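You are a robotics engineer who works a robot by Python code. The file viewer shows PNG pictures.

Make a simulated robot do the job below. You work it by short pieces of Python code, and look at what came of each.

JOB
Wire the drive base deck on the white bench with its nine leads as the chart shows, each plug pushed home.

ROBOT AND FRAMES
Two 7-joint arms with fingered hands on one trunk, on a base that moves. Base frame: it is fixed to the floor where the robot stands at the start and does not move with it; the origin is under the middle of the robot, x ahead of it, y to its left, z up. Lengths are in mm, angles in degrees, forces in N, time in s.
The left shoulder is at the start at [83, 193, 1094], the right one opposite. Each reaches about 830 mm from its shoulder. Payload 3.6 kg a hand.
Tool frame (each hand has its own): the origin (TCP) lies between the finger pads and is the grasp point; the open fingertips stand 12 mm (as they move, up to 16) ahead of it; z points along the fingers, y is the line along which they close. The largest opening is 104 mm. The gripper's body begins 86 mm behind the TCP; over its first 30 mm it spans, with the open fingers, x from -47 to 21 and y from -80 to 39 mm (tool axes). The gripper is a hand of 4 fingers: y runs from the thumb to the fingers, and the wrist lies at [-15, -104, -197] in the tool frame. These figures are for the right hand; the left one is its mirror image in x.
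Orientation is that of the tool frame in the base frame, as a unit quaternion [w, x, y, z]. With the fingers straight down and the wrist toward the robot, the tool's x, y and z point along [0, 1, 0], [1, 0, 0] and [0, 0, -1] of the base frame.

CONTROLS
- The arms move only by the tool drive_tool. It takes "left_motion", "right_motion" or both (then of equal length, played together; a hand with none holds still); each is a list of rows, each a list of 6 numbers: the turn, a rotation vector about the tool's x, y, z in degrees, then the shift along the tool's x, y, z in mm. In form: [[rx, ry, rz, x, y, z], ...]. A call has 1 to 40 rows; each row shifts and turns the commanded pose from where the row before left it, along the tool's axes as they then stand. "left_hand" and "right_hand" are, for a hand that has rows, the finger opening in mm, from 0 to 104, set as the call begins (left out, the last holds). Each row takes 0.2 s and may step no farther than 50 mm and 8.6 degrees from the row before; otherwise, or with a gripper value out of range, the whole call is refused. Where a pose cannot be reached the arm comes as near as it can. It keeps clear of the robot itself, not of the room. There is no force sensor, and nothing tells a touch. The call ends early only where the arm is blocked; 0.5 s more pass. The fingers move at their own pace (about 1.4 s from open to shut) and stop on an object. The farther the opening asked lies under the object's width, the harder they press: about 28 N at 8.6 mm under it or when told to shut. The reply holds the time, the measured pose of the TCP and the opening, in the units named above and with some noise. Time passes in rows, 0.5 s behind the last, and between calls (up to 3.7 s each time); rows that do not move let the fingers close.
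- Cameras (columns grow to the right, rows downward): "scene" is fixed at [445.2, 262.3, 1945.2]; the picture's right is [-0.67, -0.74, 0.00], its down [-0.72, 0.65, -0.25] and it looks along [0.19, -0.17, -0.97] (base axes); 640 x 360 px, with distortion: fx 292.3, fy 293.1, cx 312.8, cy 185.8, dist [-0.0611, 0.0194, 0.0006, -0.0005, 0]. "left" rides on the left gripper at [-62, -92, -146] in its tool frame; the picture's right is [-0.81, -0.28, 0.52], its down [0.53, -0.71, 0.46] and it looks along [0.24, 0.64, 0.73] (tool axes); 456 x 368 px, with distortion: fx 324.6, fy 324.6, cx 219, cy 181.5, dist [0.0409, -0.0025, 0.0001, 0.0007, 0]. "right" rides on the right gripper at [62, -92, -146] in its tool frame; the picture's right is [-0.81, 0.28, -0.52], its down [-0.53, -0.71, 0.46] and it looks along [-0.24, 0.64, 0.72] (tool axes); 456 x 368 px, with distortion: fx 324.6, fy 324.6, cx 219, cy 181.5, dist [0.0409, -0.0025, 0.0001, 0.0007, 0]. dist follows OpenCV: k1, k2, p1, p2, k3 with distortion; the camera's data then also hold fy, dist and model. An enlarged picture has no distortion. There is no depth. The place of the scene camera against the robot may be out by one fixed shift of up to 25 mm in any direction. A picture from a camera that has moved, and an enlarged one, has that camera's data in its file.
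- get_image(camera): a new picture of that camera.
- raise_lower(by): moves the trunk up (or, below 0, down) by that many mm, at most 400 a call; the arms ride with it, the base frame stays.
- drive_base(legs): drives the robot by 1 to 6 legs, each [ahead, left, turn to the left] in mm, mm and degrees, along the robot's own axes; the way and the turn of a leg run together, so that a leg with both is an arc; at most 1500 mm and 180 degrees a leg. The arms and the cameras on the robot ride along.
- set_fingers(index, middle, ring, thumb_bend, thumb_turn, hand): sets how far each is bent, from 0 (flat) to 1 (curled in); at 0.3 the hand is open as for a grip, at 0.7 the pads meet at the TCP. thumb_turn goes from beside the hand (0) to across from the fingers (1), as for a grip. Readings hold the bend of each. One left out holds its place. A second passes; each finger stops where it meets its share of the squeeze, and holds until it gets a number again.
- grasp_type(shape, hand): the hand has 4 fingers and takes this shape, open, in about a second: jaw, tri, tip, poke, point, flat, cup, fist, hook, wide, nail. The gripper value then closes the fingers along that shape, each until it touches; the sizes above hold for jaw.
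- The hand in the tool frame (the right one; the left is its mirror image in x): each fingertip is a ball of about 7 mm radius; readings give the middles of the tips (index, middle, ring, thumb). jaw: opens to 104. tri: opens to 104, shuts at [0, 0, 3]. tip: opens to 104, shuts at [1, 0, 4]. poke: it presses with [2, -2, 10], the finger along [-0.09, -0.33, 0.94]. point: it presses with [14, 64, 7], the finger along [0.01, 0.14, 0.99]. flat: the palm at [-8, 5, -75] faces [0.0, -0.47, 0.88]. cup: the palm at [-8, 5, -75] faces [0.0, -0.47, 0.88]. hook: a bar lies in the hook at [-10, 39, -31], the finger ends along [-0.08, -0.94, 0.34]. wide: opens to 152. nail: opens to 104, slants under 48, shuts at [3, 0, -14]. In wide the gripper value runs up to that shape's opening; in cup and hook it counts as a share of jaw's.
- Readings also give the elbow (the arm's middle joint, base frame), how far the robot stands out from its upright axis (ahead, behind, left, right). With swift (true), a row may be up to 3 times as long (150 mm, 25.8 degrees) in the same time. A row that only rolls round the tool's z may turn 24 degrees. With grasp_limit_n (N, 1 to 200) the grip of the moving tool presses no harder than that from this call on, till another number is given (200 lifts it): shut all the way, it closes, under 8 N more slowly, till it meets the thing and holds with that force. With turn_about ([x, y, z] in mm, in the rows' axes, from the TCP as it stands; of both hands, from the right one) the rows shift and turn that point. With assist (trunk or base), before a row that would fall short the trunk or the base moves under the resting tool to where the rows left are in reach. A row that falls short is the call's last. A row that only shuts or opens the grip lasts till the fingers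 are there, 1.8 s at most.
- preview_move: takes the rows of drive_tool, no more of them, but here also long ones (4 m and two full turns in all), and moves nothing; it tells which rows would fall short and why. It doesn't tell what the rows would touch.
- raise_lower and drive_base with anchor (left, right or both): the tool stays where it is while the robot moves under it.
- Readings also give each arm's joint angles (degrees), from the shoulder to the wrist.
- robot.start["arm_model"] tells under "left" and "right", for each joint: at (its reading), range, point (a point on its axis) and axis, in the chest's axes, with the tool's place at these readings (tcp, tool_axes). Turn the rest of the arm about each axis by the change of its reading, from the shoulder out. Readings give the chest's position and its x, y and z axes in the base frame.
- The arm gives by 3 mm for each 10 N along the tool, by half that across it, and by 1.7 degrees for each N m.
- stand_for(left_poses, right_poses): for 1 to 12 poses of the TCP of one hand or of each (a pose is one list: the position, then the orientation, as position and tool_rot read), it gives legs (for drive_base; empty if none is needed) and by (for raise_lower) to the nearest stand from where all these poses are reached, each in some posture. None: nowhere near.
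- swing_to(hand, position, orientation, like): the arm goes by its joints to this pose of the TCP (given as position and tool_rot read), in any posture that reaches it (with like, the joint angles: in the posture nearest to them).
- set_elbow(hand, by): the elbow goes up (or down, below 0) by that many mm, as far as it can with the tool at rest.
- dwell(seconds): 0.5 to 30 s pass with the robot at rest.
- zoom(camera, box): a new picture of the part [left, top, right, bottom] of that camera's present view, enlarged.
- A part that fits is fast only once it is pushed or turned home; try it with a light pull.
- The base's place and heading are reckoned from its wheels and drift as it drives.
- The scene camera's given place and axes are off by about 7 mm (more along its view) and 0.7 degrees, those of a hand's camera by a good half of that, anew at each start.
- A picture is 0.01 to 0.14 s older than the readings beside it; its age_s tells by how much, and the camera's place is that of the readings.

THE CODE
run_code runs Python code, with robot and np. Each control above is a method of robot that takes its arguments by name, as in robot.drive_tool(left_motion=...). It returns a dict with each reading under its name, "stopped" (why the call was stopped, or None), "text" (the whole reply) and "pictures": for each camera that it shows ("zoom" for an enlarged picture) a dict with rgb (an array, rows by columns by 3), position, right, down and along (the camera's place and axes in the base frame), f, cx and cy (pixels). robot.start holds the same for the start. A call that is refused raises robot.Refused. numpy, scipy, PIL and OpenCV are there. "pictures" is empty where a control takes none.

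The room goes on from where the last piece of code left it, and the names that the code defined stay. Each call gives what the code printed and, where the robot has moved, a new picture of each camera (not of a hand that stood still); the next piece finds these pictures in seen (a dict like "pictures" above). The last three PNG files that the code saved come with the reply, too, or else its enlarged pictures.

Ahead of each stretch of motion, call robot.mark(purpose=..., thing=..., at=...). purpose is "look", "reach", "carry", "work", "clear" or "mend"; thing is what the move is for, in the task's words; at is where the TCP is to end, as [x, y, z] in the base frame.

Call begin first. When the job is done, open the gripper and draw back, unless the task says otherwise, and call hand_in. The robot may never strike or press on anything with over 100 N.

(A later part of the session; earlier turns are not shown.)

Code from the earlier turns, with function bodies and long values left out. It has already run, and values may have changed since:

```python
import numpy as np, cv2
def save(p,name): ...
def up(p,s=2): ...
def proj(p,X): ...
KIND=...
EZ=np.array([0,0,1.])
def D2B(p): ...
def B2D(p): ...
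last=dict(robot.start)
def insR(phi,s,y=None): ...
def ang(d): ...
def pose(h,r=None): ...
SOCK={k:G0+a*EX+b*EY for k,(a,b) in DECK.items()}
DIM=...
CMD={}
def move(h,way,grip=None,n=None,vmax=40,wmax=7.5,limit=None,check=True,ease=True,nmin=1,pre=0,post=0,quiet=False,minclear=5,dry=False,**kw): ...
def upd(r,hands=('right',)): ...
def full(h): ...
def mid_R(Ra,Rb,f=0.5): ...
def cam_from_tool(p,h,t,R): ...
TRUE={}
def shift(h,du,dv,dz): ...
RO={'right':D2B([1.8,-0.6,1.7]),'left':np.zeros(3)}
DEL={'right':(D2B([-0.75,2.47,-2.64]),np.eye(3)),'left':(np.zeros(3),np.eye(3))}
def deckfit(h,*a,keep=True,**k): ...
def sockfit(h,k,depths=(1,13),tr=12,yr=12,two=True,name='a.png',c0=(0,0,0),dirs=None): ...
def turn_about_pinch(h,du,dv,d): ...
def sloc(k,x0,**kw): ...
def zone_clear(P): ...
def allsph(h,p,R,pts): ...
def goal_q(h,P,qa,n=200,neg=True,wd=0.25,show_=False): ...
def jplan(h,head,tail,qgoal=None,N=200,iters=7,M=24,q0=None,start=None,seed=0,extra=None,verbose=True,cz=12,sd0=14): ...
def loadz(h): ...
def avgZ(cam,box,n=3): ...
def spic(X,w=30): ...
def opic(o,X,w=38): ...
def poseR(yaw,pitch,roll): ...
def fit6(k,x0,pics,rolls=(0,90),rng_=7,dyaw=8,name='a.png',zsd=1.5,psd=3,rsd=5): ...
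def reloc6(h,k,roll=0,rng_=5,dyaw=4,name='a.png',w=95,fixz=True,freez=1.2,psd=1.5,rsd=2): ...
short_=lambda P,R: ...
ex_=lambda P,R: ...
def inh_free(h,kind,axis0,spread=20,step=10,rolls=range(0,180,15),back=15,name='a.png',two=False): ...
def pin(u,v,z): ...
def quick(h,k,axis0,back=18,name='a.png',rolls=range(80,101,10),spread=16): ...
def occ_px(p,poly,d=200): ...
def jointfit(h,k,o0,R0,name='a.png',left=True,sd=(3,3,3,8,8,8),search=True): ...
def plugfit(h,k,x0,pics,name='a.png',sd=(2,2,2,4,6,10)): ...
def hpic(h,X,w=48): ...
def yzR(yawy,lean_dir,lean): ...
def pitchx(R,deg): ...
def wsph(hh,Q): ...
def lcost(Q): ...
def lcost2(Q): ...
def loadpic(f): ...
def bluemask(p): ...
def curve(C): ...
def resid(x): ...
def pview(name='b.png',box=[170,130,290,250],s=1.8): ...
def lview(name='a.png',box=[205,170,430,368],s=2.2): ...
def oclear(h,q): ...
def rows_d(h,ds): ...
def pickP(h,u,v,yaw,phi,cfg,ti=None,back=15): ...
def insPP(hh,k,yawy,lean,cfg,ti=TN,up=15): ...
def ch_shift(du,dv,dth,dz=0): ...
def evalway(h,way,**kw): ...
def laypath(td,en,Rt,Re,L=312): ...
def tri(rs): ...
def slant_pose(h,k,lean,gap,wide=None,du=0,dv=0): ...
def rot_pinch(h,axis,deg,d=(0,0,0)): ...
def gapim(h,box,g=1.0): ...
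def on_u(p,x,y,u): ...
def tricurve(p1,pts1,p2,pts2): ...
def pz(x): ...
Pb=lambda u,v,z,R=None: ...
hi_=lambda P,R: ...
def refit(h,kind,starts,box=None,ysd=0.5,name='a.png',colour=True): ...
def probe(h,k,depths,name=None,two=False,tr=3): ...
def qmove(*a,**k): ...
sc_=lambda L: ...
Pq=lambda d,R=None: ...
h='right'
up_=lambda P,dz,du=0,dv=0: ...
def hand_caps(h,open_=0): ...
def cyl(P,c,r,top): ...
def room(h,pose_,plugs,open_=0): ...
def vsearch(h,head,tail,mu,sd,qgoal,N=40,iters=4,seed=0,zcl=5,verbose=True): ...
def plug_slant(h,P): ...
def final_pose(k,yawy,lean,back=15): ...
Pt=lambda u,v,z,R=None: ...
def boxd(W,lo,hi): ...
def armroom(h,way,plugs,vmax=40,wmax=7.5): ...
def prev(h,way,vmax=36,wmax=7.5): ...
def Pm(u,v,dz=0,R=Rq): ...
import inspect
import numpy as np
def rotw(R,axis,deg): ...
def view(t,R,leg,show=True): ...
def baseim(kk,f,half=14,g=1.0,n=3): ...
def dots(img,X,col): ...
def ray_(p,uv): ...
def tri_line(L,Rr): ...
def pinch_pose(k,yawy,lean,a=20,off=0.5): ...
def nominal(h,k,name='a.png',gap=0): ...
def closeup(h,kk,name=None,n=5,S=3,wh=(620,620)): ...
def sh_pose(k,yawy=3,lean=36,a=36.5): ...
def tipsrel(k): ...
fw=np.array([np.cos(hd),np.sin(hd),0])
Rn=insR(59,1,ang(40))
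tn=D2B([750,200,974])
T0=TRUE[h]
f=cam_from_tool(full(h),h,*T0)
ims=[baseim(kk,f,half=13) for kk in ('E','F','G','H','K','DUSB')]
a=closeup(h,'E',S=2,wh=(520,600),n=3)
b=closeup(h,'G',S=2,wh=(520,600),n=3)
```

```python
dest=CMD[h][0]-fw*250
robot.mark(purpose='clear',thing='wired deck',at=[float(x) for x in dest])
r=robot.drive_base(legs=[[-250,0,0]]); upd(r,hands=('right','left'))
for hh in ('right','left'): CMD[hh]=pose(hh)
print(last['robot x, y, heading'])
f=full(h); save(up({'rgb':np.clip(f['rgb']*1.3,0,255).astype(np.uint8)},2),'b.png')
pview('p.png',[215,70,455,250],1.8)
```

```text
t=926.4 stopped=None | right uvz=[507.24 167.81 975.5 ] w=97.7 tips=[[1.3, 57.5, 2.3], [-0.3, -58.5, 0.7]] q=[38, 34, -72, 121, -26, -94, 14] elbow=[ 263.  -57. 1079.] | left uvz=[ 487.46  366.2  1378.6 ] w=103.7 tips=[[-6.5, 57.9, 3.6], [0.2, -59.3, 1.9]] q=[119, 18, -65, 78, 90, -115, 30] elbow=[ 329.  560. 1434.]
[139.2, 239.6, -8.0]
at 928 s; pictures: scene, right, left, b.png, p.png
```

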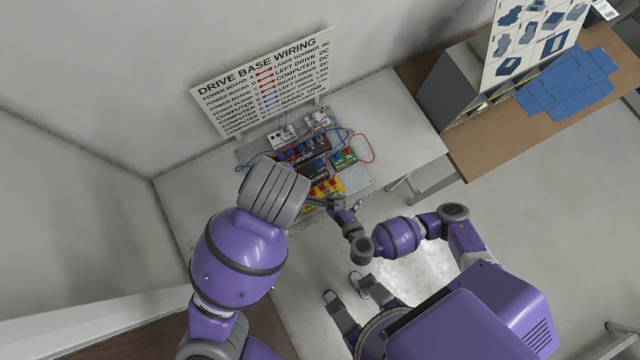

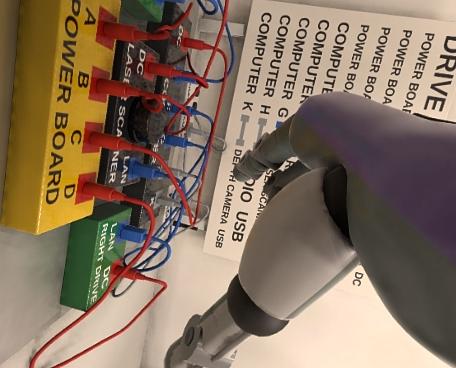

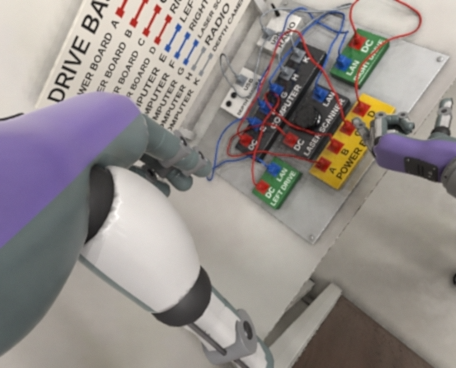

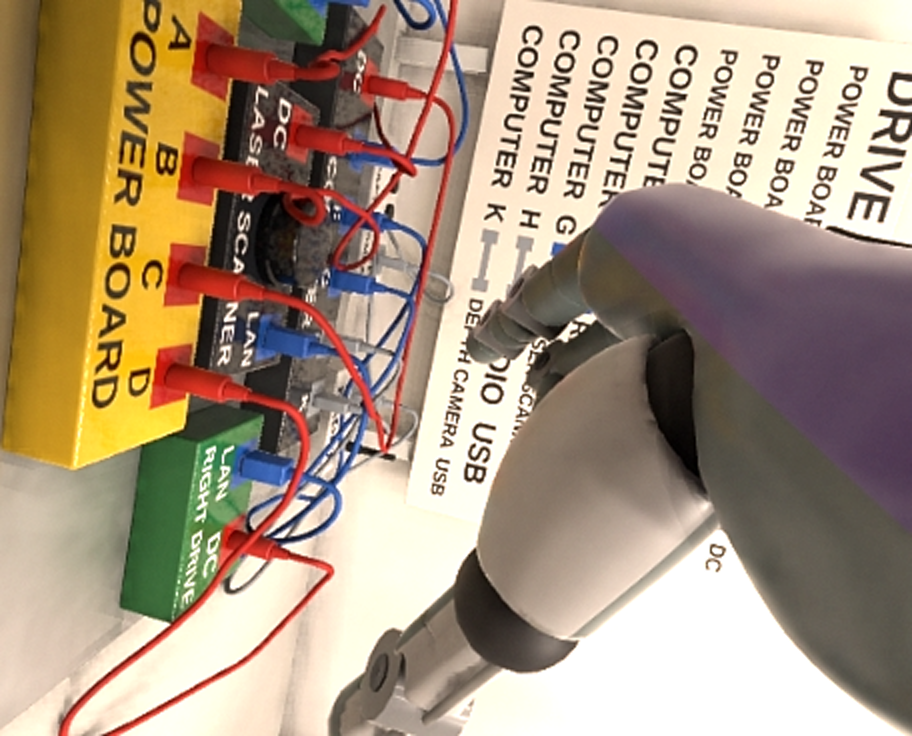

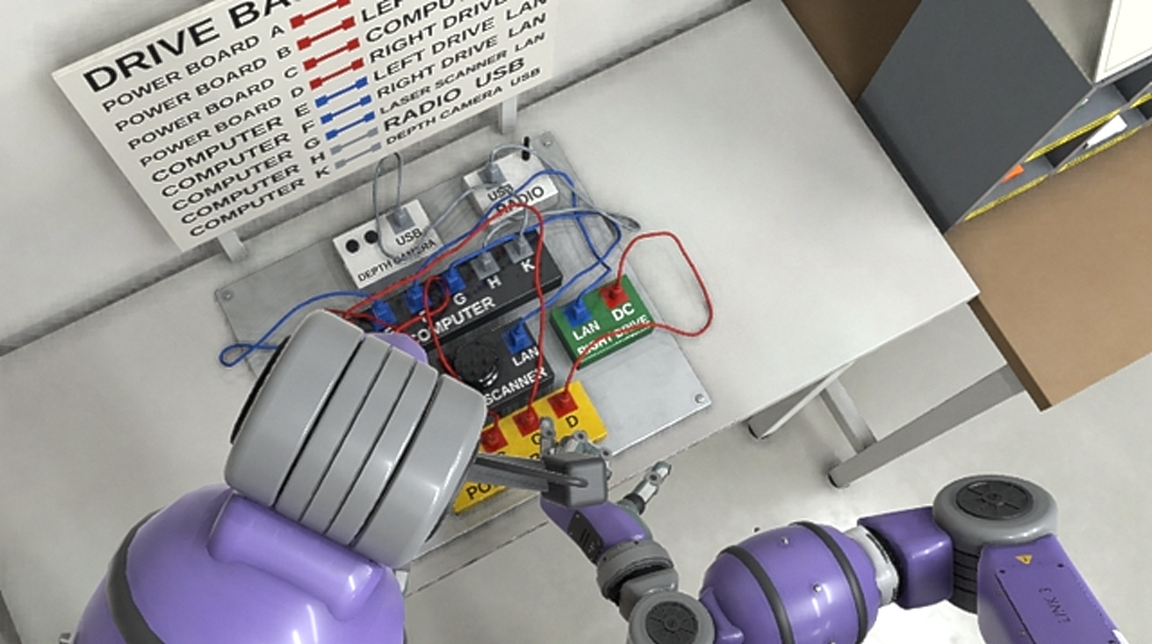

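```python
f=full(h)
for kk in ('A','B','C','D','SDC','SLAN','RLAN','RDC'): print(kk,(proj(f,SOCK[kk])*2).round(),end=' ')
print()
deckfit(h,main='C',keys=['A','B','C','D','SDC','SLAN','RLAN','RDC'],init=(pose(h)[0]+RO[h],pose(h)[1]),show='a.png',search=8,keep=True,maxd=520); T0=TRUE[h]
deckfit(h,main='C',keys=['A','B','C','D','SDC','SLAN','RLAN','RDC'],init=T0,show='a.png',search=0,keep=True,maxd=520); T0=TRUE[h]
f=cam_from_tool(full(h),h,*T0)
ims=[baseim(kk,f,half=13) for kk in ('A','B','C','D','SDC','SLAN','RLAN','RDC','CDC')]
save(np.concatenate([np.concatenate(ims[i:i+3],1) for i in (0,3,6)],0),'b.png')
```

```text
A [212.  53.] B [198. 166.] C [185. 272.] D [172. 372.] SDC [299. 130.] SLAN [268. 333.] RLAN [245. 460.] RDC [232. 537.] 
deck: true-cmd [-1.08  2.49  1.39] true-read [-1.08  2.49  1.39] rot [-0.1  -0.01  0.14] [] sd [0.06 0.03 0.04] A:35/48,0/24 B:30/48,0/24 C:30/48,0/24 D:30/48,0/24 SDC:30/48,0/24 SLAN:41/48,1/32 RLAN:38/48,10/32 RDC:32/48,0/24
deck: true-cmd [-1.01  2.44  1.38] true-read [-1.01  2.44  1.38] rot [0.01 0.01 0.  ] [] sd [0.07 0.03 0.04] A:41/48,0/24 B:30/48,0/24 C:29/48,0/24 D:42/48,0/24 SDC:30/48,0/24 SLAN:41/48,1/32 RLAN:38/48,10/32 RDC:32/48,0/24
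at 957 s; pictures: a.png, b.png
```

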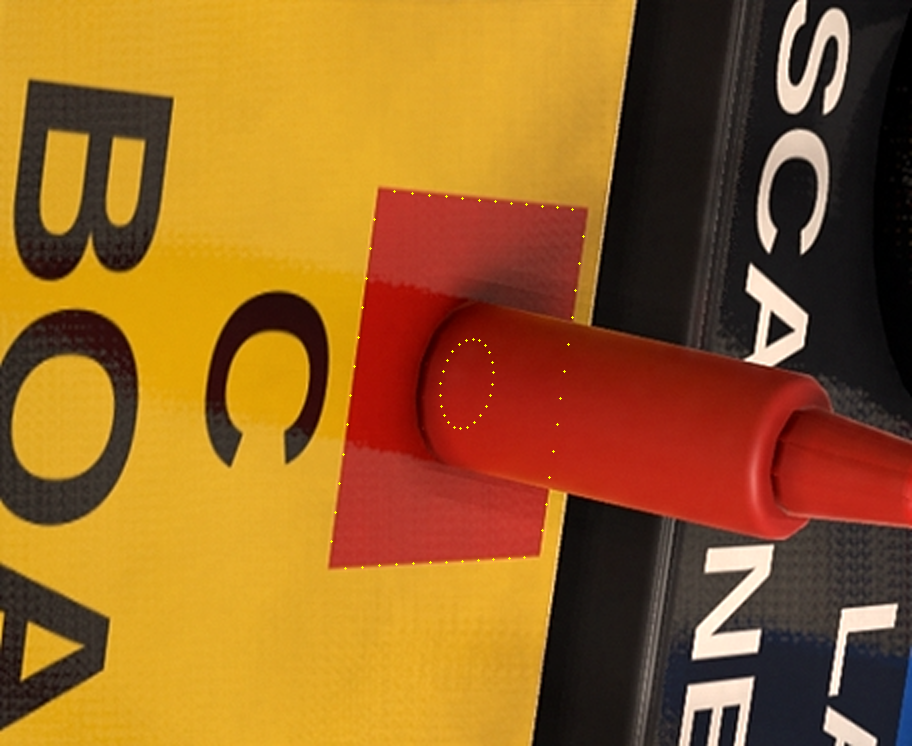

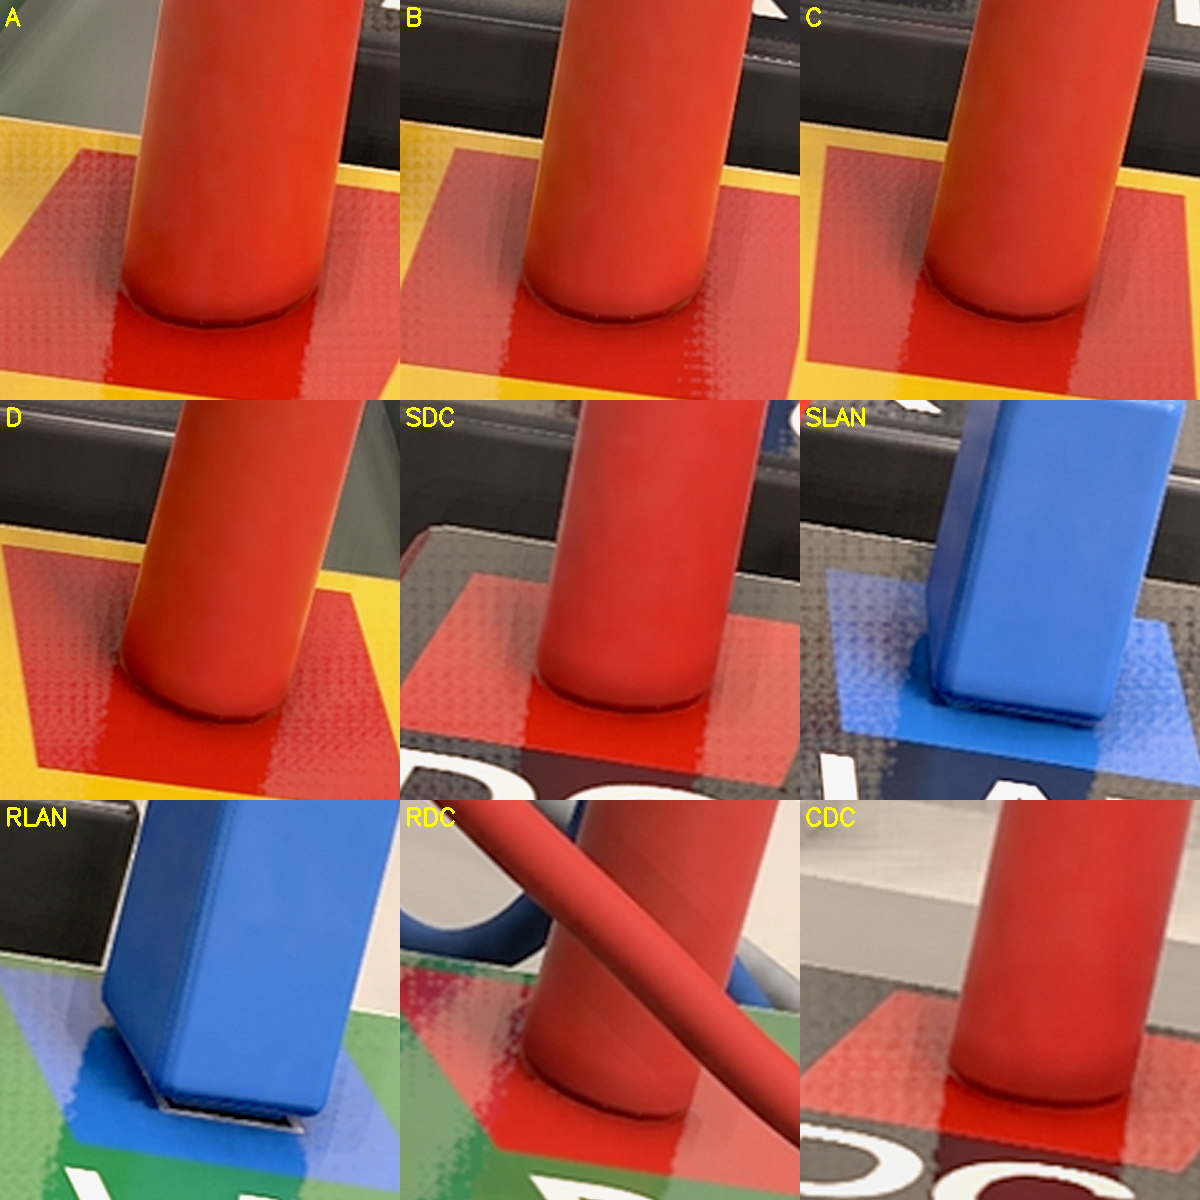

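```python
KS=['A','B','C','D','SDC','SLAN','RLAN','RDC']
for kk,nm in (('RLAN','a.png'),('SLAN','b.png')):
    deckfit(h,main=kk,keys=KS,init=T0,show=None,search=0,keep=False,maxd=520)
    sockfit(h,kk,depths=(9,13.5),tr=3,yr=0,two=False,name=None)
    closeup(h,kk,nm,S=3,wh=(520,520),n=3)
TRUE[h]=T0
lview('m.png',[300,0,456,126],2.2)
```

```text
deck: true-cmd [-1.01  2.43  1.38] true-read [-1.01  2.43  1.38] rot [-0.  0.  0.] [] sd [0.07 0.03 0.03] A:32/48,0/24 B:30/48,0/24 C:30/48,0/24 D:42/48,0/24 SDC:30/48,0/24 SLAN:41/48,1/32 RLAN:33/48,10/32 RDC:32/48,0/24
in RLAN: off -0.3 0.3 depth 11.51 (of 12.9) tilt 0.5 -1.3 yaw -0.8 inl 0.73 tips in plug axes [-137.42 -121.91 -107.57 -139.07 -210.25  -32.38]
deck: true-cmd [-1.01  2.41  1.36] true-read [-1.01  2.41  1.36] rot [ 0.   -0.01  0.01] [] sd [0.07 0.03 0.03] A:36/48,0/24 B:30/48,0/24 C:30/48,0/24 D:42/48,0/24 SDC:30/48,0/24 SLAN:30/48,2/32 RLAN:38/48,11/32 RDC:32/48,0/24
in SLAN: off 0.1 0.0 depth 11.95 (of 12.9) tilt -0.8 0.9 yaw -0.1 inl 0.76 tips in plug axes [-131.88 -128.99  -39.44 -134.26 -218.29   34.59]
at 976 s; pictures: a.png, b.png, m.png
```

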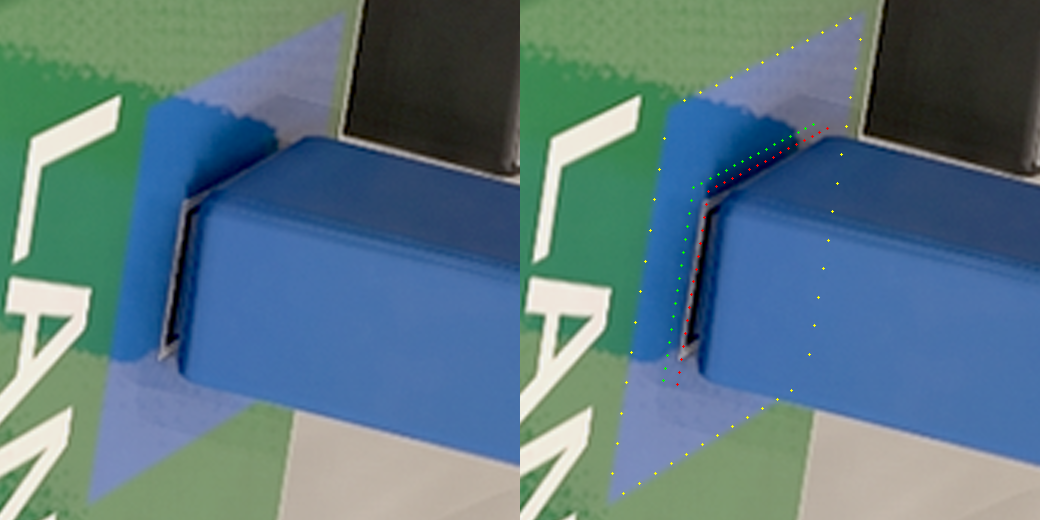

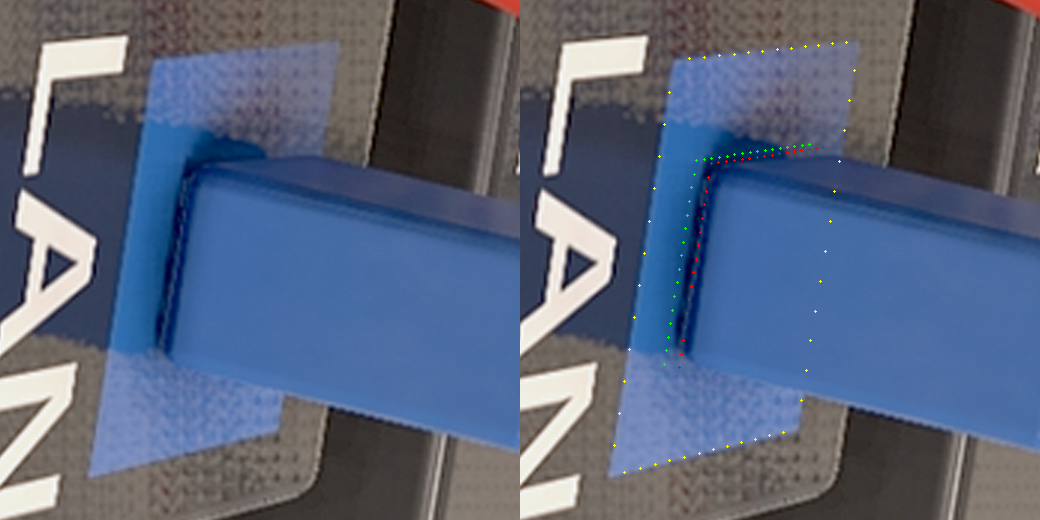

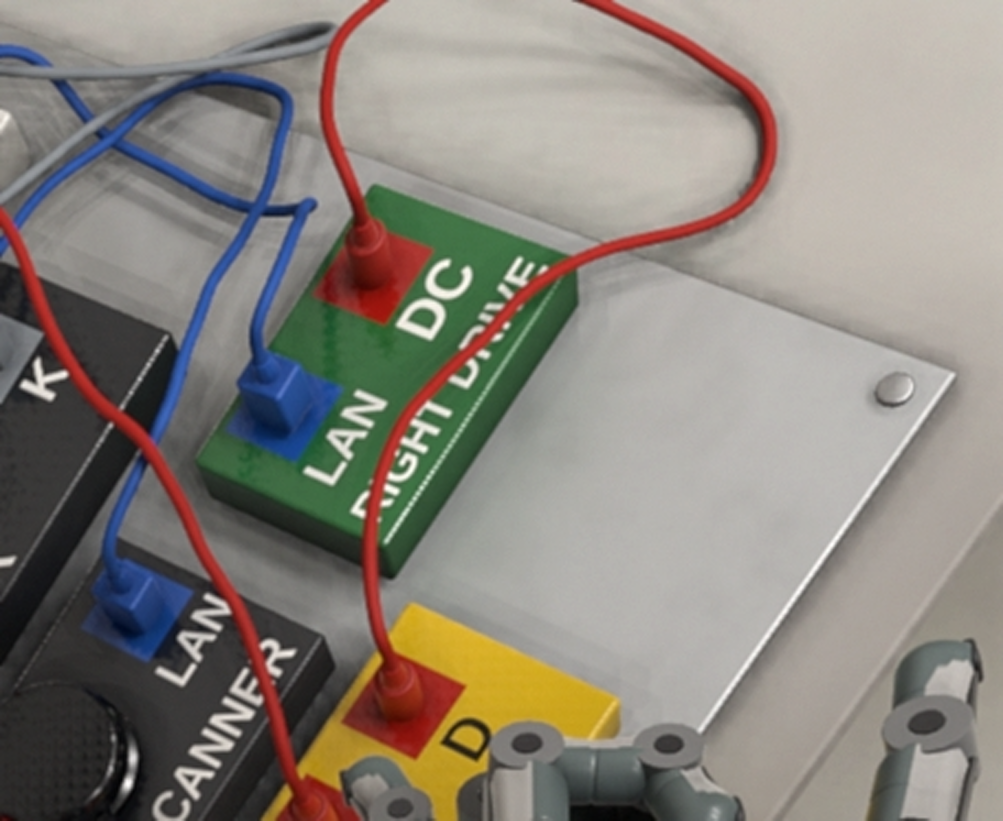

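```python
DEL[h]=(T0[0]-CMD[h][0],T0[1]@CMD[h][1].T); RO_old=RO[h].copy(); RO[h]=T0[0]-pose(h)[0]; print(B2D(DEL[h][0]),B2D(RO[h]))
side=ang(93)
for yw in (3,10):
    PR=sh_pose('RLAN',yw,36,a=36.5); PS=sh_pose('SLAN',yw,36,a=36); sd_=ang(90+yw)
    hov=(PR[0]+sd_*30+EZ*70,PR[1])
    way=[(D2B([600,140,975]),mid_R(CMD[h][1],PR[1],.6)),hov,(PR[0]+sd_*14+EZ*22,PR[1]),PR,(PR[0]+sd_*30+EZ*66,PR[1]),(PS[0]+sd_*20+EZ*60,PS[1]),PS]
    print(yw,evalway(h,way[:4]),evalway(h,way),prev(h,way))
    print(armroom(h,way,['A','B','C','D','SDC','RDC','K','H']))
```

```text
[-1.01  2.44  1.38] [-1.01  2.44  1.38]
3 {'n': 10, 'err': np.float64(0.0), 'clear': 60, 'marg': 21, 'q6': 70, 'oc': 204, 'cam': 0, 'dq': 12, 'end': array([ 48.,  16., -46.,  60., -11., -70.,  31.])} {'n': 15, 'err': np.float64(0.0), 'clear': 34, 'marg': 21, 'q6': 70, 'oc': 204, 'cam': 0, 'dq': 12, 'end': array([ 53.,   6., -52.,  48., -13., -70.,  36.])} every row is in reach
{'A': (55, 8), 'B': (61, 15), 'C': (44, 15), 'D': (36, 28), 'SDC': (67, 39), 'RDC': (12, 8), 'K': (50, 44), 'H': (44, 39)}
10 {'n': 9, 'err': np.float64(0.0), 'clear': 60, 'marg': 22, 'q6': 66, 'oc': 212, 'cam': 0, 'dq': 11, 'end': array([ 47.,  20., -49.,  65.,  -8., -66.,  28.])} {'n': 14, 'err': np.float64(0.0), 'clear': 34, 'marg': 22, 'q6': 66, 'oc': 214, 'cam': 0, 'dq': 11, 'end': array([ 52.,  10., -54.,  55., -10., -68.,  32.])} every row is in reach
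{'A': (59, 15), 'B': (65, 26), 'C': (45, 21), 'D': (35, 26), 'SDC': (66, 40), 'RDC': (14, 10), 'K': (50, 45), 'H': (45, 41)}
at 979 s; pictures: scene
```

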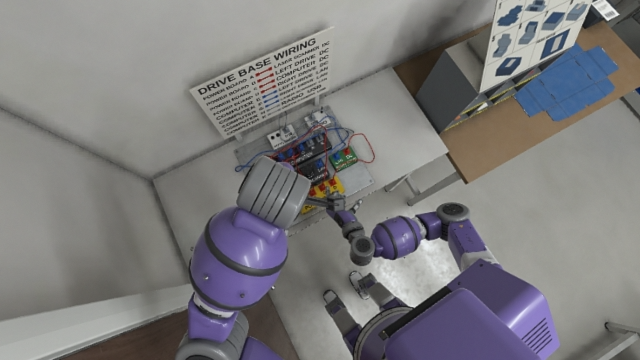

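```python
YW=7; side=ang(90+YW); k='RLAN'
PR=sh_pose('RLAN',YW,36,a=36.5); hov=(PR[0]+side*28+EZ*68,PR[1])
robot.mark(purpose='mend',thing='blue plug in RIGHT DRIVE LAN, 1.5 mm proud',at=[float(x) for x in PR[0]])
r=move(h,[(D2B([600,140,975]),mid_R(CMD[h][1],PR[1],.6)),hov],grip=24,limit=200,vmax=32,post=1)
deckfit(h,main='RLAN',init=(pose(h)[0]+RO[h],pose(h)[1]),show=None,search=5,keep=True); RO[h]=TRUE[h][0]-pose(h)[0]
f=full(h); save(up({'rgb':np.clip(f['rgb']*1.3,0,255).astype(np.uint8)},2),'b.png')
sockfit(h,'RLAN',depths=(9.5,13.5),tr=3,yr=0,two=False,name='a.png');
```

```text
right rows 8 max err 0.0 min clear 112 (sphere 9) min margin 22 end [ 49.  19. -46.  74.  -7. -80.  24.] elbow [ 326.   22. 1098.]
t=982.7 stopped=None | right uvz=[673.06 109.9  933.4 ] w=23.2 tips=[[3.2, 17.1, -14.2], [1.9, -20.1, -16.4]] q=[50, 19, -48, 74, -6, -80, 26] elbow=[ 326.   20. 1102.]
  read-cmd [0.74 1.43 1.08] ang 0.22
deck: true-cmd [0.01 3.66 1.82] true-read [-0.73  2.23  0.73] rot [0.02 0.19 0.28] [] sd [0.02 0.03 0.04] SLAN:24/48,0/32 RLAN:24/48,7/32 RDC:41/48,0/24 G:24/48,1/32 H:41/48,2/32 K:27/48,0/32
in RLAN: off -0.4 0.9 depth 10.91 (of 12.9) tilt -2.4 0.1 yaw -0.0 inl 0.81 tips in plug axes [-103.15   10.94  -31.06 -104.17  -26.07  -26.63]
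at 983 s; pictures: scene, right, b.png, a.png
```

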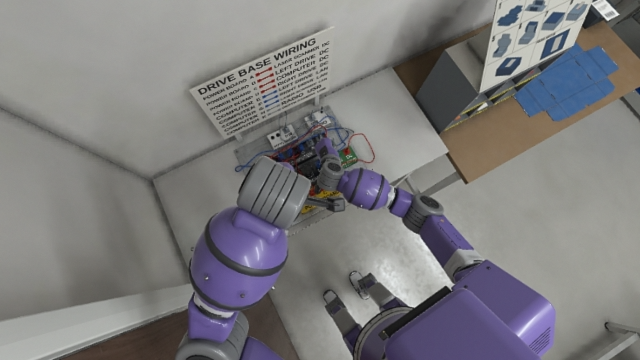

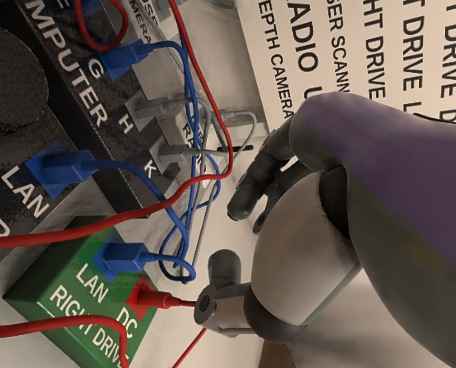

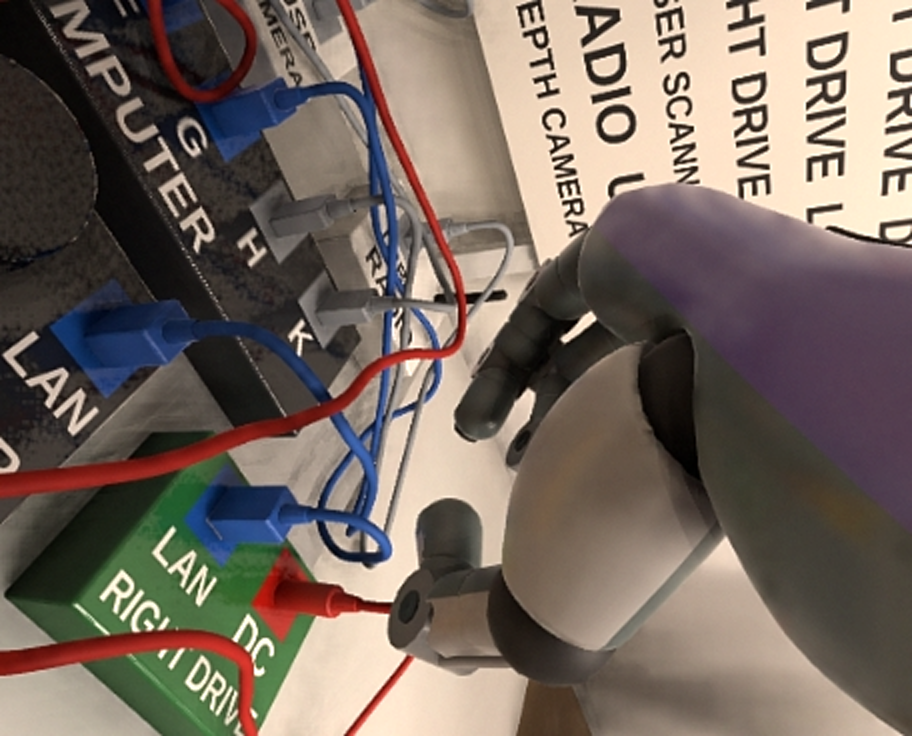

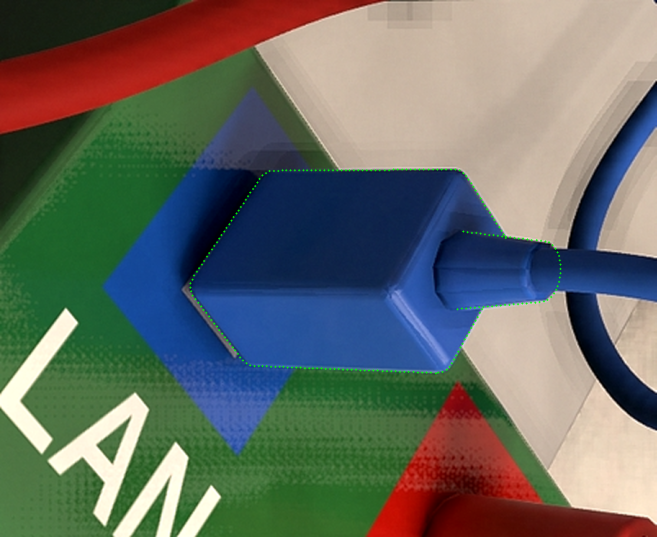

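```python
DEL[h]=(DEL[h][0]+D2B([0,0.5,0.8]),DEL[h][1])
PR=sh_pose('RLAN',YW,36,a=37.0)
r=move(h,[(PR[0]+side*11+EZ*26,PR[1]),(PR[0]+side*4+EZ*6,PR[1]),PR],vmax=16,grip=12,limit=6,post=1,minclear=-5)
deckfit(h,main='RLAN',show=None,search=3,keep=True); m_=tipsrel('RLAN')
nominal(h,'RLAN',gap=1.5); f=full(h); save(up({'rgb':np.clip(f['rgb']*1.3,0,255).astype(np.uint8)},2),'b.png')
```

```text
right rows 6 max err 0.0 min clear 59 (sphere 9) min margin 36 end [ 48.  20. -51.  63.  -8. -68.  31.] elbow [ 319.   18. 1094.]
t=984.5 stopped=None | right uvz=[673.55  80.91 866.  ] w=12.7 tips=[[2.9, 13.7, -13.5], [3.4, -13.7, -14.4]] q=[47, 19, -49, 64, -9, -68, 30] elbow=[ 316.   22. 1089.]
  read-cmd [-1.15  1.96  2.43] ang 0.44
deck: true-cmd [-0.7   3.08  3.15] true-read [0.45 1.12 0.72] rot [-0.09 -0.18  0.31] [] sd [0.04 0.03 0.04] SLAN:22/48,0/32 RLAN:24/48,1/32 H:41/48,5/32 K:26/48,3/32
tips [13.2  0.6 36.9] [-14.1  -2.   37.2] mid [-0.5 -0.7 37.1]
at 985 s; pictures: scene, right, a.png, b.png
```

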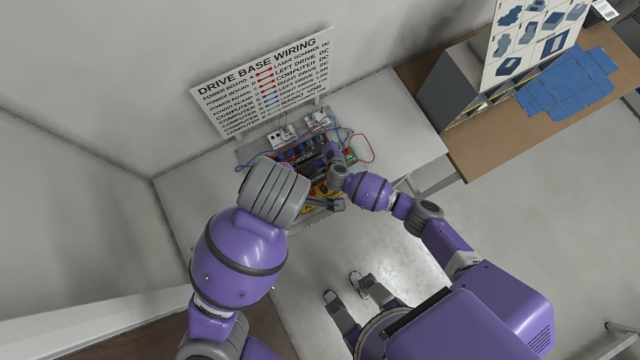

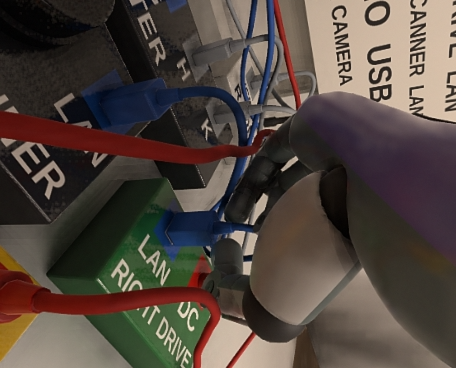

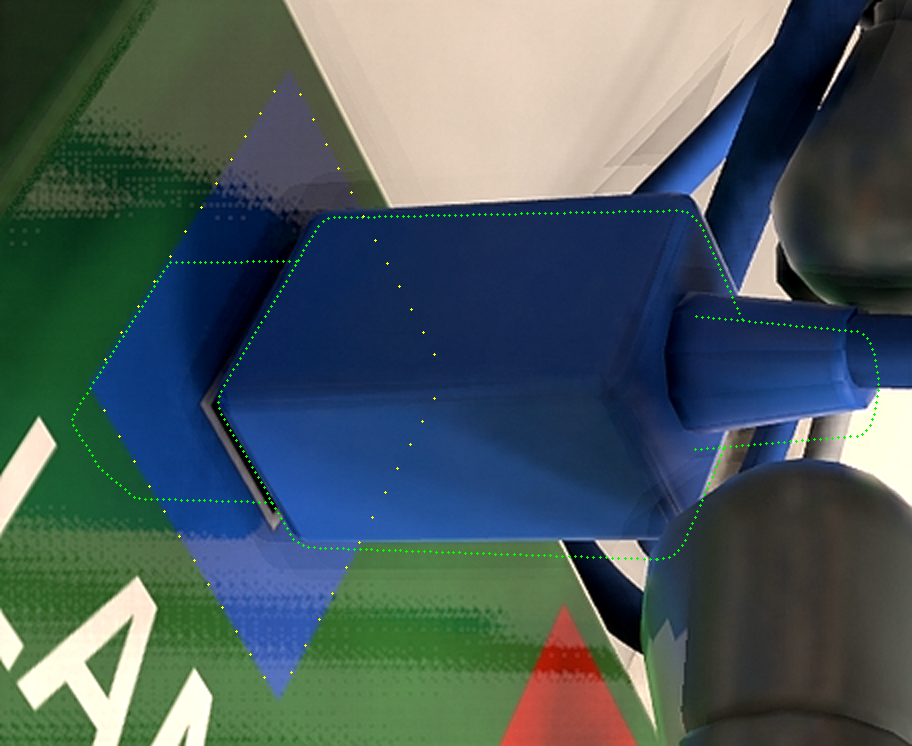

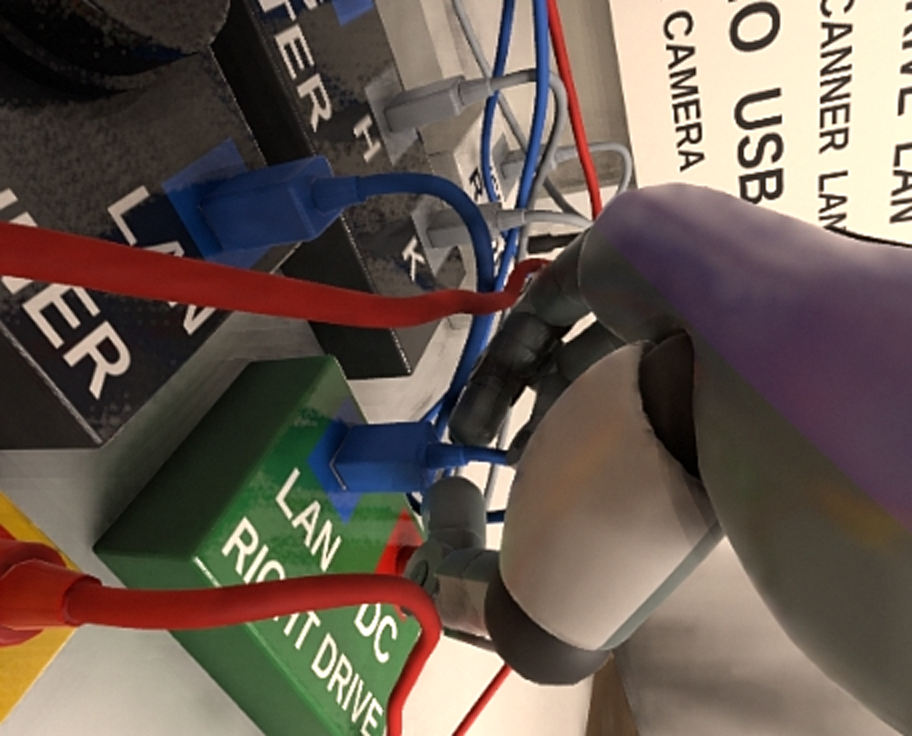

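```python
w=shift(h,0.0,0.6,-8.5)
robot.mark(purpose='work',thing='blue plug pushed home in RIGHT DRIVE LAN',at=[float(x) for x in w[0]])
r=move(h,[w],vmax=3.5,grip=3,limit=14,pre=3,post=1,minclear=-5)
def chk(k,name='a.png'):
    deckfit(h,main=k,init=(pose(h)[0]+RO[h],pose(h)[1]),show=None,search=3,keep=False); m_=tipsrel(k)
    l=DIM[KIND[k]]['l']; x=sockfit(h,k,depths=(l-2.8,l+.8),tr=3,yr=0,two=False,name=None); nominal(h,k,name); return x
chk('RLAN');
```

```text
right rows 4 max err 0.0 min clear 50 (sphere 9) min margin 42 end [ 47.  19. -50.  61.  -9. -66.  31.] elbow [ 318.   23. 1091.]
t=986.9 stopped=None | right uvz=[676.59  79.52 861.9 ] w=6.0 tips=[[4.3, 7.9, -14.7], [2.2, -8.4, -17.1]] q=[47, 19, -49, 62, -10, -66, 31] elbow=[ 315.   22. 1089.]
  read-cmd [ 1.89 -0.03  6.83] ang 0.87
deck: true-cmd [1.24 3.14 7.76] true-read [-0.65  3.17  0.93] rot [0.04 0.25 0.3 ] [] sd [0.03 0.03 0.03] SLAN:20/48,1/32 RLAN:24/48,0/32 RDC:22/31 H:41/48,4/32 K:26/48,5/32
tips [ 9.1  2.3 33.2] [-7.1 -0.  36.2] mid [ 1.   1.1 34.7]
in RLAN: off -0.4 0.6 depth 12.55 (of 12.9) tilt -0.6 -0.8 yaw 0.3 inl 0.88 tips in plug axes [-32.97   9.15  -1.18 -35.77  -7.06   1.11]
at 987 s; pictures: scene, right, a.png
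```

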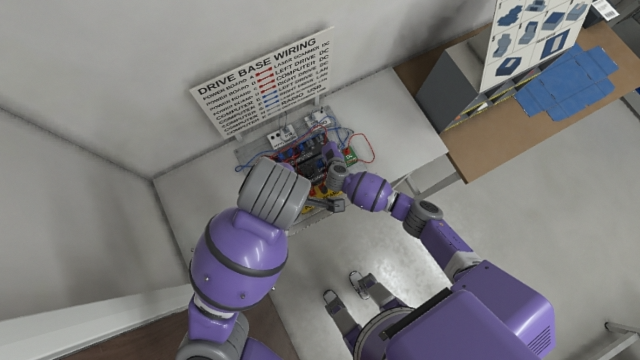

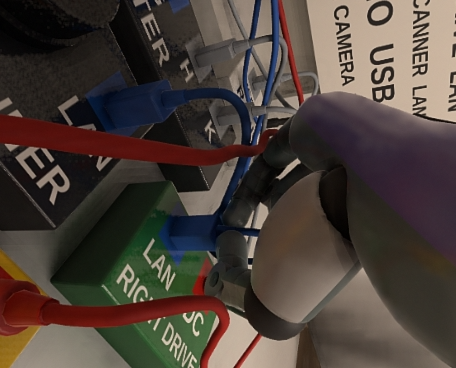

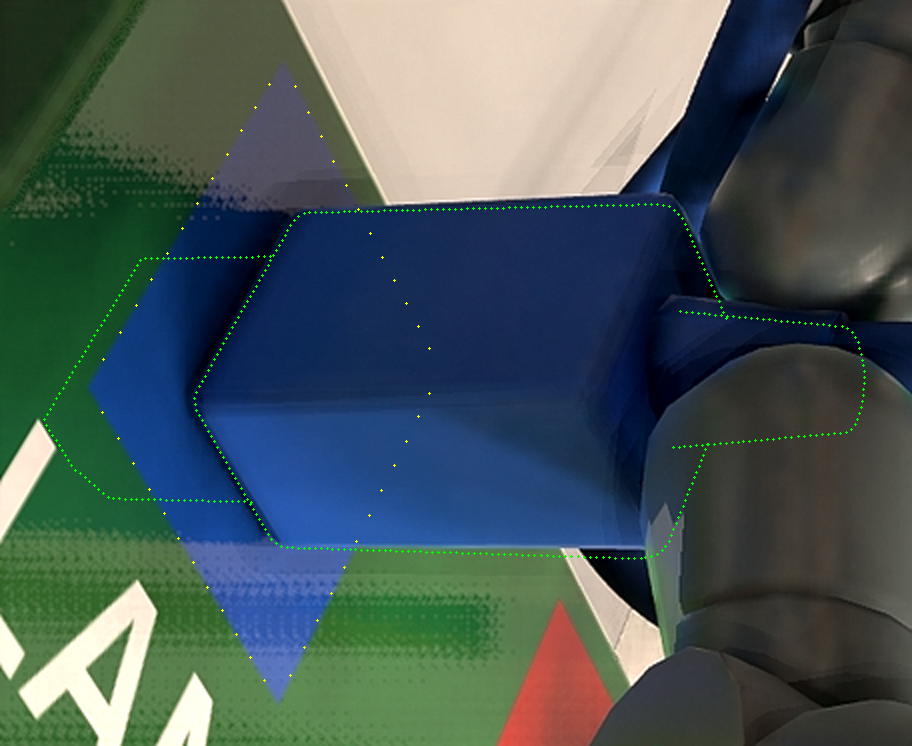

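```python
w=shift(h,-1.0,-0.4,-1.8)
r=move(h,[w],vmax=3,grip=0,limit=200,post=2,minclear=-5)
deckfit(h,main='RLAN',init=(pose(h)[0]+RO[h],pose(h)[1]),show=None,search=3,keep=False); tipsrel('RLAN')
dz=B2D(TRUE[h][0]-CMD[h][0]); print(dz)
w=shift(h,1.6,0.0,float(np.clip(dz[2]-0.8,6,9.5)))
robot.mark(purpose='work',thing='light pull on the blue plug in RIGHT DRIVE LAN',at=[float(x) for x in w[0]])
r=move(h,[w],vmax=4,post=2,minclear=-5)
chk('RLAN');
```

```text
right rows 1 max err 0.0 min clear 49 (sphere 9) min margin 41 end [ 47.  18. -49.  60.  -9. -65.  31.] elbow [ 316.   25. 1090.]
t=987.6 stopped=None | right uvz=[676.3   79.86 861.9 ] w=5.3 tips=[[4.0, 9.1, -14.8], [2.2, -8.4, -17.1]] q=[47, 19, -49, 62, -10, -66, 31] elbow=[ 316.   22. 1088.]
  read-cmd [2.6  0.71 8.63] ang 1.00
deck: true-cmd [2.   3.95 9.47] true-read [-0.6   3.25  0.85] rot [0.09 0.12 0.2 ] [] sd [0.03 0.03 0.03] SLAN:21/48,1/32 RLAN:24/48,0/32 RDC:21/31 H:41/48,6/32 K:26/48,4/32
tips [10.   2.7 33.5] [-7.4  0.3 36.1] mid [ 1.3  1.5 34.8]
[2.   3.95 9.47]
right rows 4 max err 0.0 min clear 50 (sphere 9) min margin 41 end [ 48.  19. -50.  62.  -8. -67.  30.] elbow [ 318.   22. 1093.]
t=988.9 stopped=None | right uvz=[675.5   79.76 862.6 ] w=1.5 tips=[[4.1, 7.9, -12.4], [2.5, -8.2, -16.1]] q=[47, 19, -49, 63, -9, -67, 30] elbow=[ 318.   21. 1088.]
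  read-cmd [0.2  0.6  0.65] ang 0.51
deck: true-cmd [-0.31  4.24  2.16] true-read [-0.51  3.64  1.51] rot [0.03 0.18 0.31] [] sd [0.03 0.03 0.03] SLAN:21/48,1/32 RLAN:24/48,0/32 RDC:21/31 H:41/48,7/32 K:26/48,4/32
tips [ 8.4  1.5 32.7] [-7.7  0.3 36.6] mid [ 0.3  0.9 34.6]
in RLAN: off -0.5 0.4 depth 12.53 (of 12.9) tilt 0.2 -0.1 yaw 0.1 inl 0.90 tips in plug axes [-32.3    8.94  -1.01 -36.19  -7.15   0.16]
at 989 s; pictures: scene, right, a.png
```

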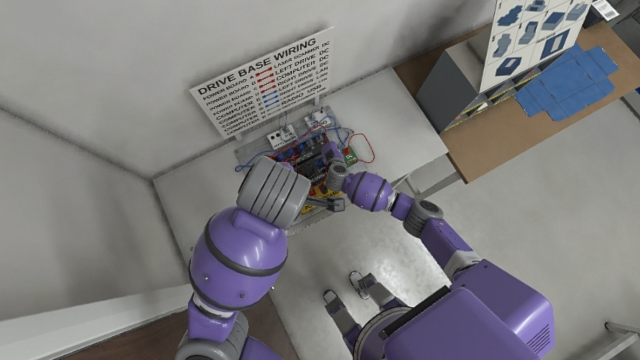

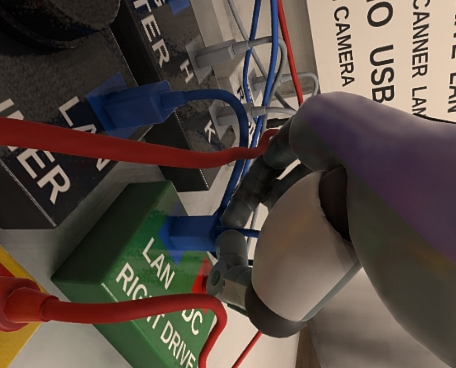

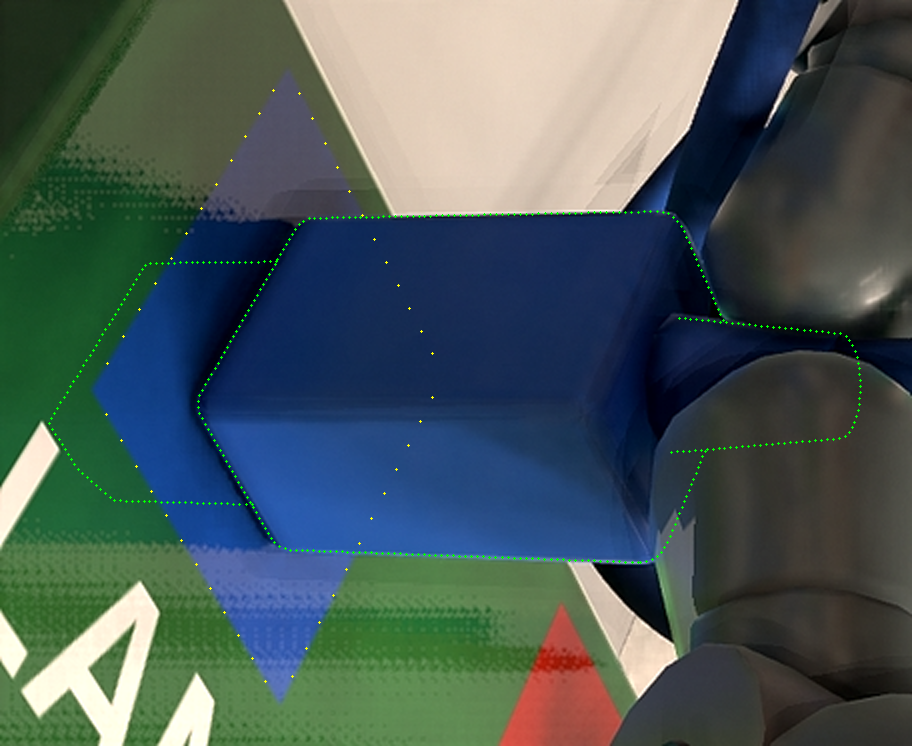

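```python
w=shift(h,0.4,-0.2,2.6)
r=move(h,[w],vmax=3,post=2,minclear=-5)
chk('RLAN');
```

```text
right rows 1 max err 0.0 min clear 60 (sphere 9) min margin 42 end [ 47.  19. -49.  63.  -9. -68.  30.] elbow [ 318.   20. 1090.]
t=989.6 stopped=None | right uvz=[675.84  80.47 863.7 ] w=1.0 tips=[[4.1, 7.9, -12.4], [2.5, -8.2, -16.1]] q=[47, 19, -49, 63, -9, -67, 30] elbow=[ 318.   20. 1091.]
  read-cmd [ 0.13  1.51 -0.85] ang 0.41
deck: true-cmd [-0.49  3.76  0.63] true-read [-0.62  2.25  1.47] rot [0.04 0.19 0.25] [] sd [0.03 0.03 0.03] SLAN:21/48,1/32 RLAN:24/48,0/32 RDC:22/32,0/9 H:41/48,7/32 K:25/48,2/32
tips [ 8.6  0.9 33.8] [-7.5 -0.3 37.6] mid [ 0.6  0.3 35.7]
in RLAN: off -0.5 0.4 depth 12.29 (of 12.9) tilt -0.0 0.7 yaw -0.4 inl 0.90 tips in plug axes [-33.12   9.14  -0.95 -37.    -6.94   0.3 ]
at 990 s; pictures: scene, a.png
```

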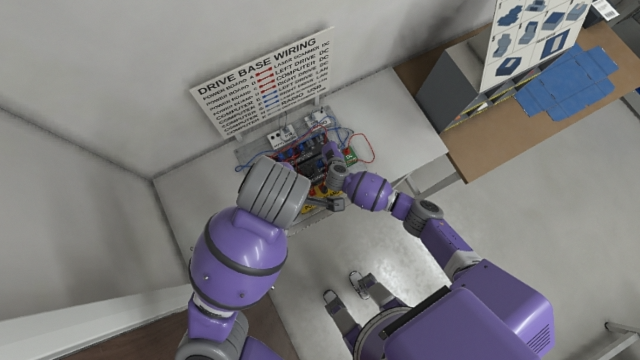

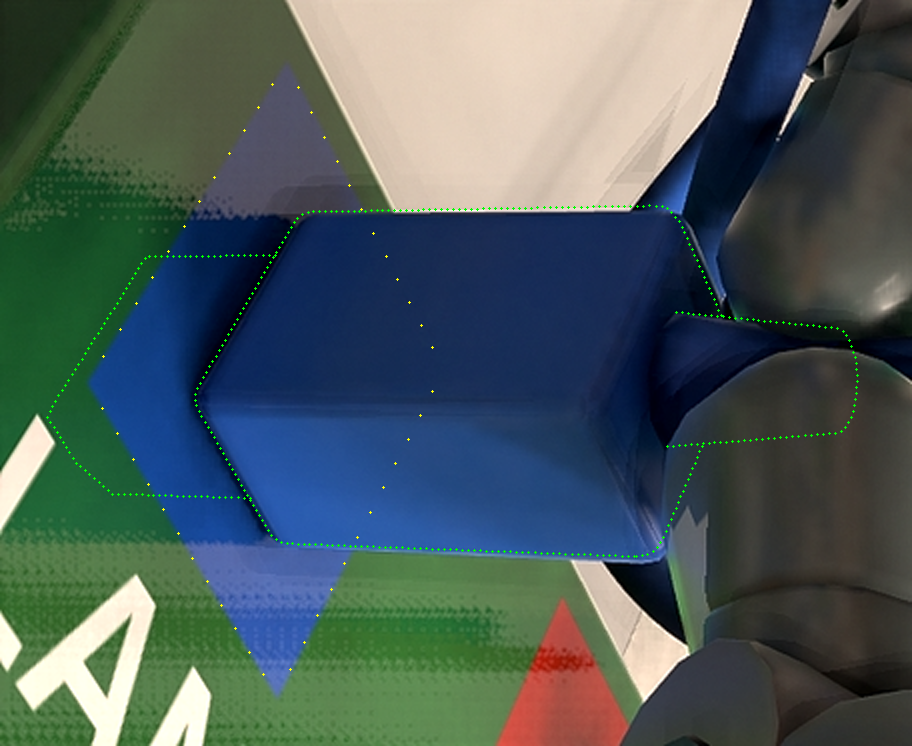

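```python
w=shift(h,-1.6,0.0,-8.6)
robot.mark(purpose='work',thing='blue plug pushed home in RIGHT DRIVE LAN',at=[float(x) for x in w[0]])
r=move(h,[w],vmax=5,post=1,minclear=-5)
w=shift(h,1.2,0.6,5.5)
robot.mark(purpose='clear',thing='blue plug in RIGHT DRIVE LAN',at=[float(x) for x in w[0]])
r=move(h,[w],vmax=6,grip=18,limit=10,post=3,minclear=-5)
chk('RLAN'); DEL[h]=(TRUE[h][0]-CMD[h][0],DEL[h][1])
f=full(h); save(up({'rgb':np.clip(f['rgb']*1.3,0,255).astype(np.uint8)},2),'b.png')
```

```text
right rows 2 max err 0.0 min clear 51 (sphere 9) min margin 42 end [ 47.  19. -49.  62.  -9. -67.  31.] elbow [ 317.   22. 1088.]
t=990.5 stopped=None | right uvz=[676.93  80.64 862.8 ] w=1.6 tips=[[4.1, 7.9, -12.4], [2.5, -8.2, -16.1]] q=[47, 19, -48, 62, -10, -67, 30] elbow=[ 319.   21. 1092.]
  read-cmd [2.82 1.69 6.85] ang 0.95
right rows 1 max err 0.0 min clear 57 (sphere 9) min margin 42 end [ 47.  19. -49.  62.  -9. -67.  30.] elbow [ 317.   23. 1090.]
t=991.7 stopped=None | right uvz=[675.24  79.18 863.  ] w=19.6 tips=[[2.3, 16.8, -13.2], [1.4, -17.4, -15.3]] q=[47, 19, -48, 63, -9, -67, 30] elbow=[ 317.   20. 1091.]
  read-cmd [-0.07 -0.38  1.55] ang 0.42
deck: true-cmd [-1.07  1.89  2.64] true-read [-1.    2.27  1.08] rot [-0.18  0.23  0.24] [] sd [0.03 0.03 0.03] SLAN:18/48,0/32 RLAN:24/48,0/32 RDC:13/24,0/8 H:42/48,5/32 K:27/48,1/32
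tips [16.6 -0.2 34.4] [-17.4  -4.1  36.5] mid [-0.4 -2.2 35.4]
in RLAN: off -0.6 0.6 depth 12.38 (of 12.9) tilt -1.0 0.8 yaw -1.0 inl 0.74 tips in plug axes [-34.13  16.57   0.06 -35.72 -17.38   4.47]
at 992 s; pictures: scene, right, a.png, b.png
```

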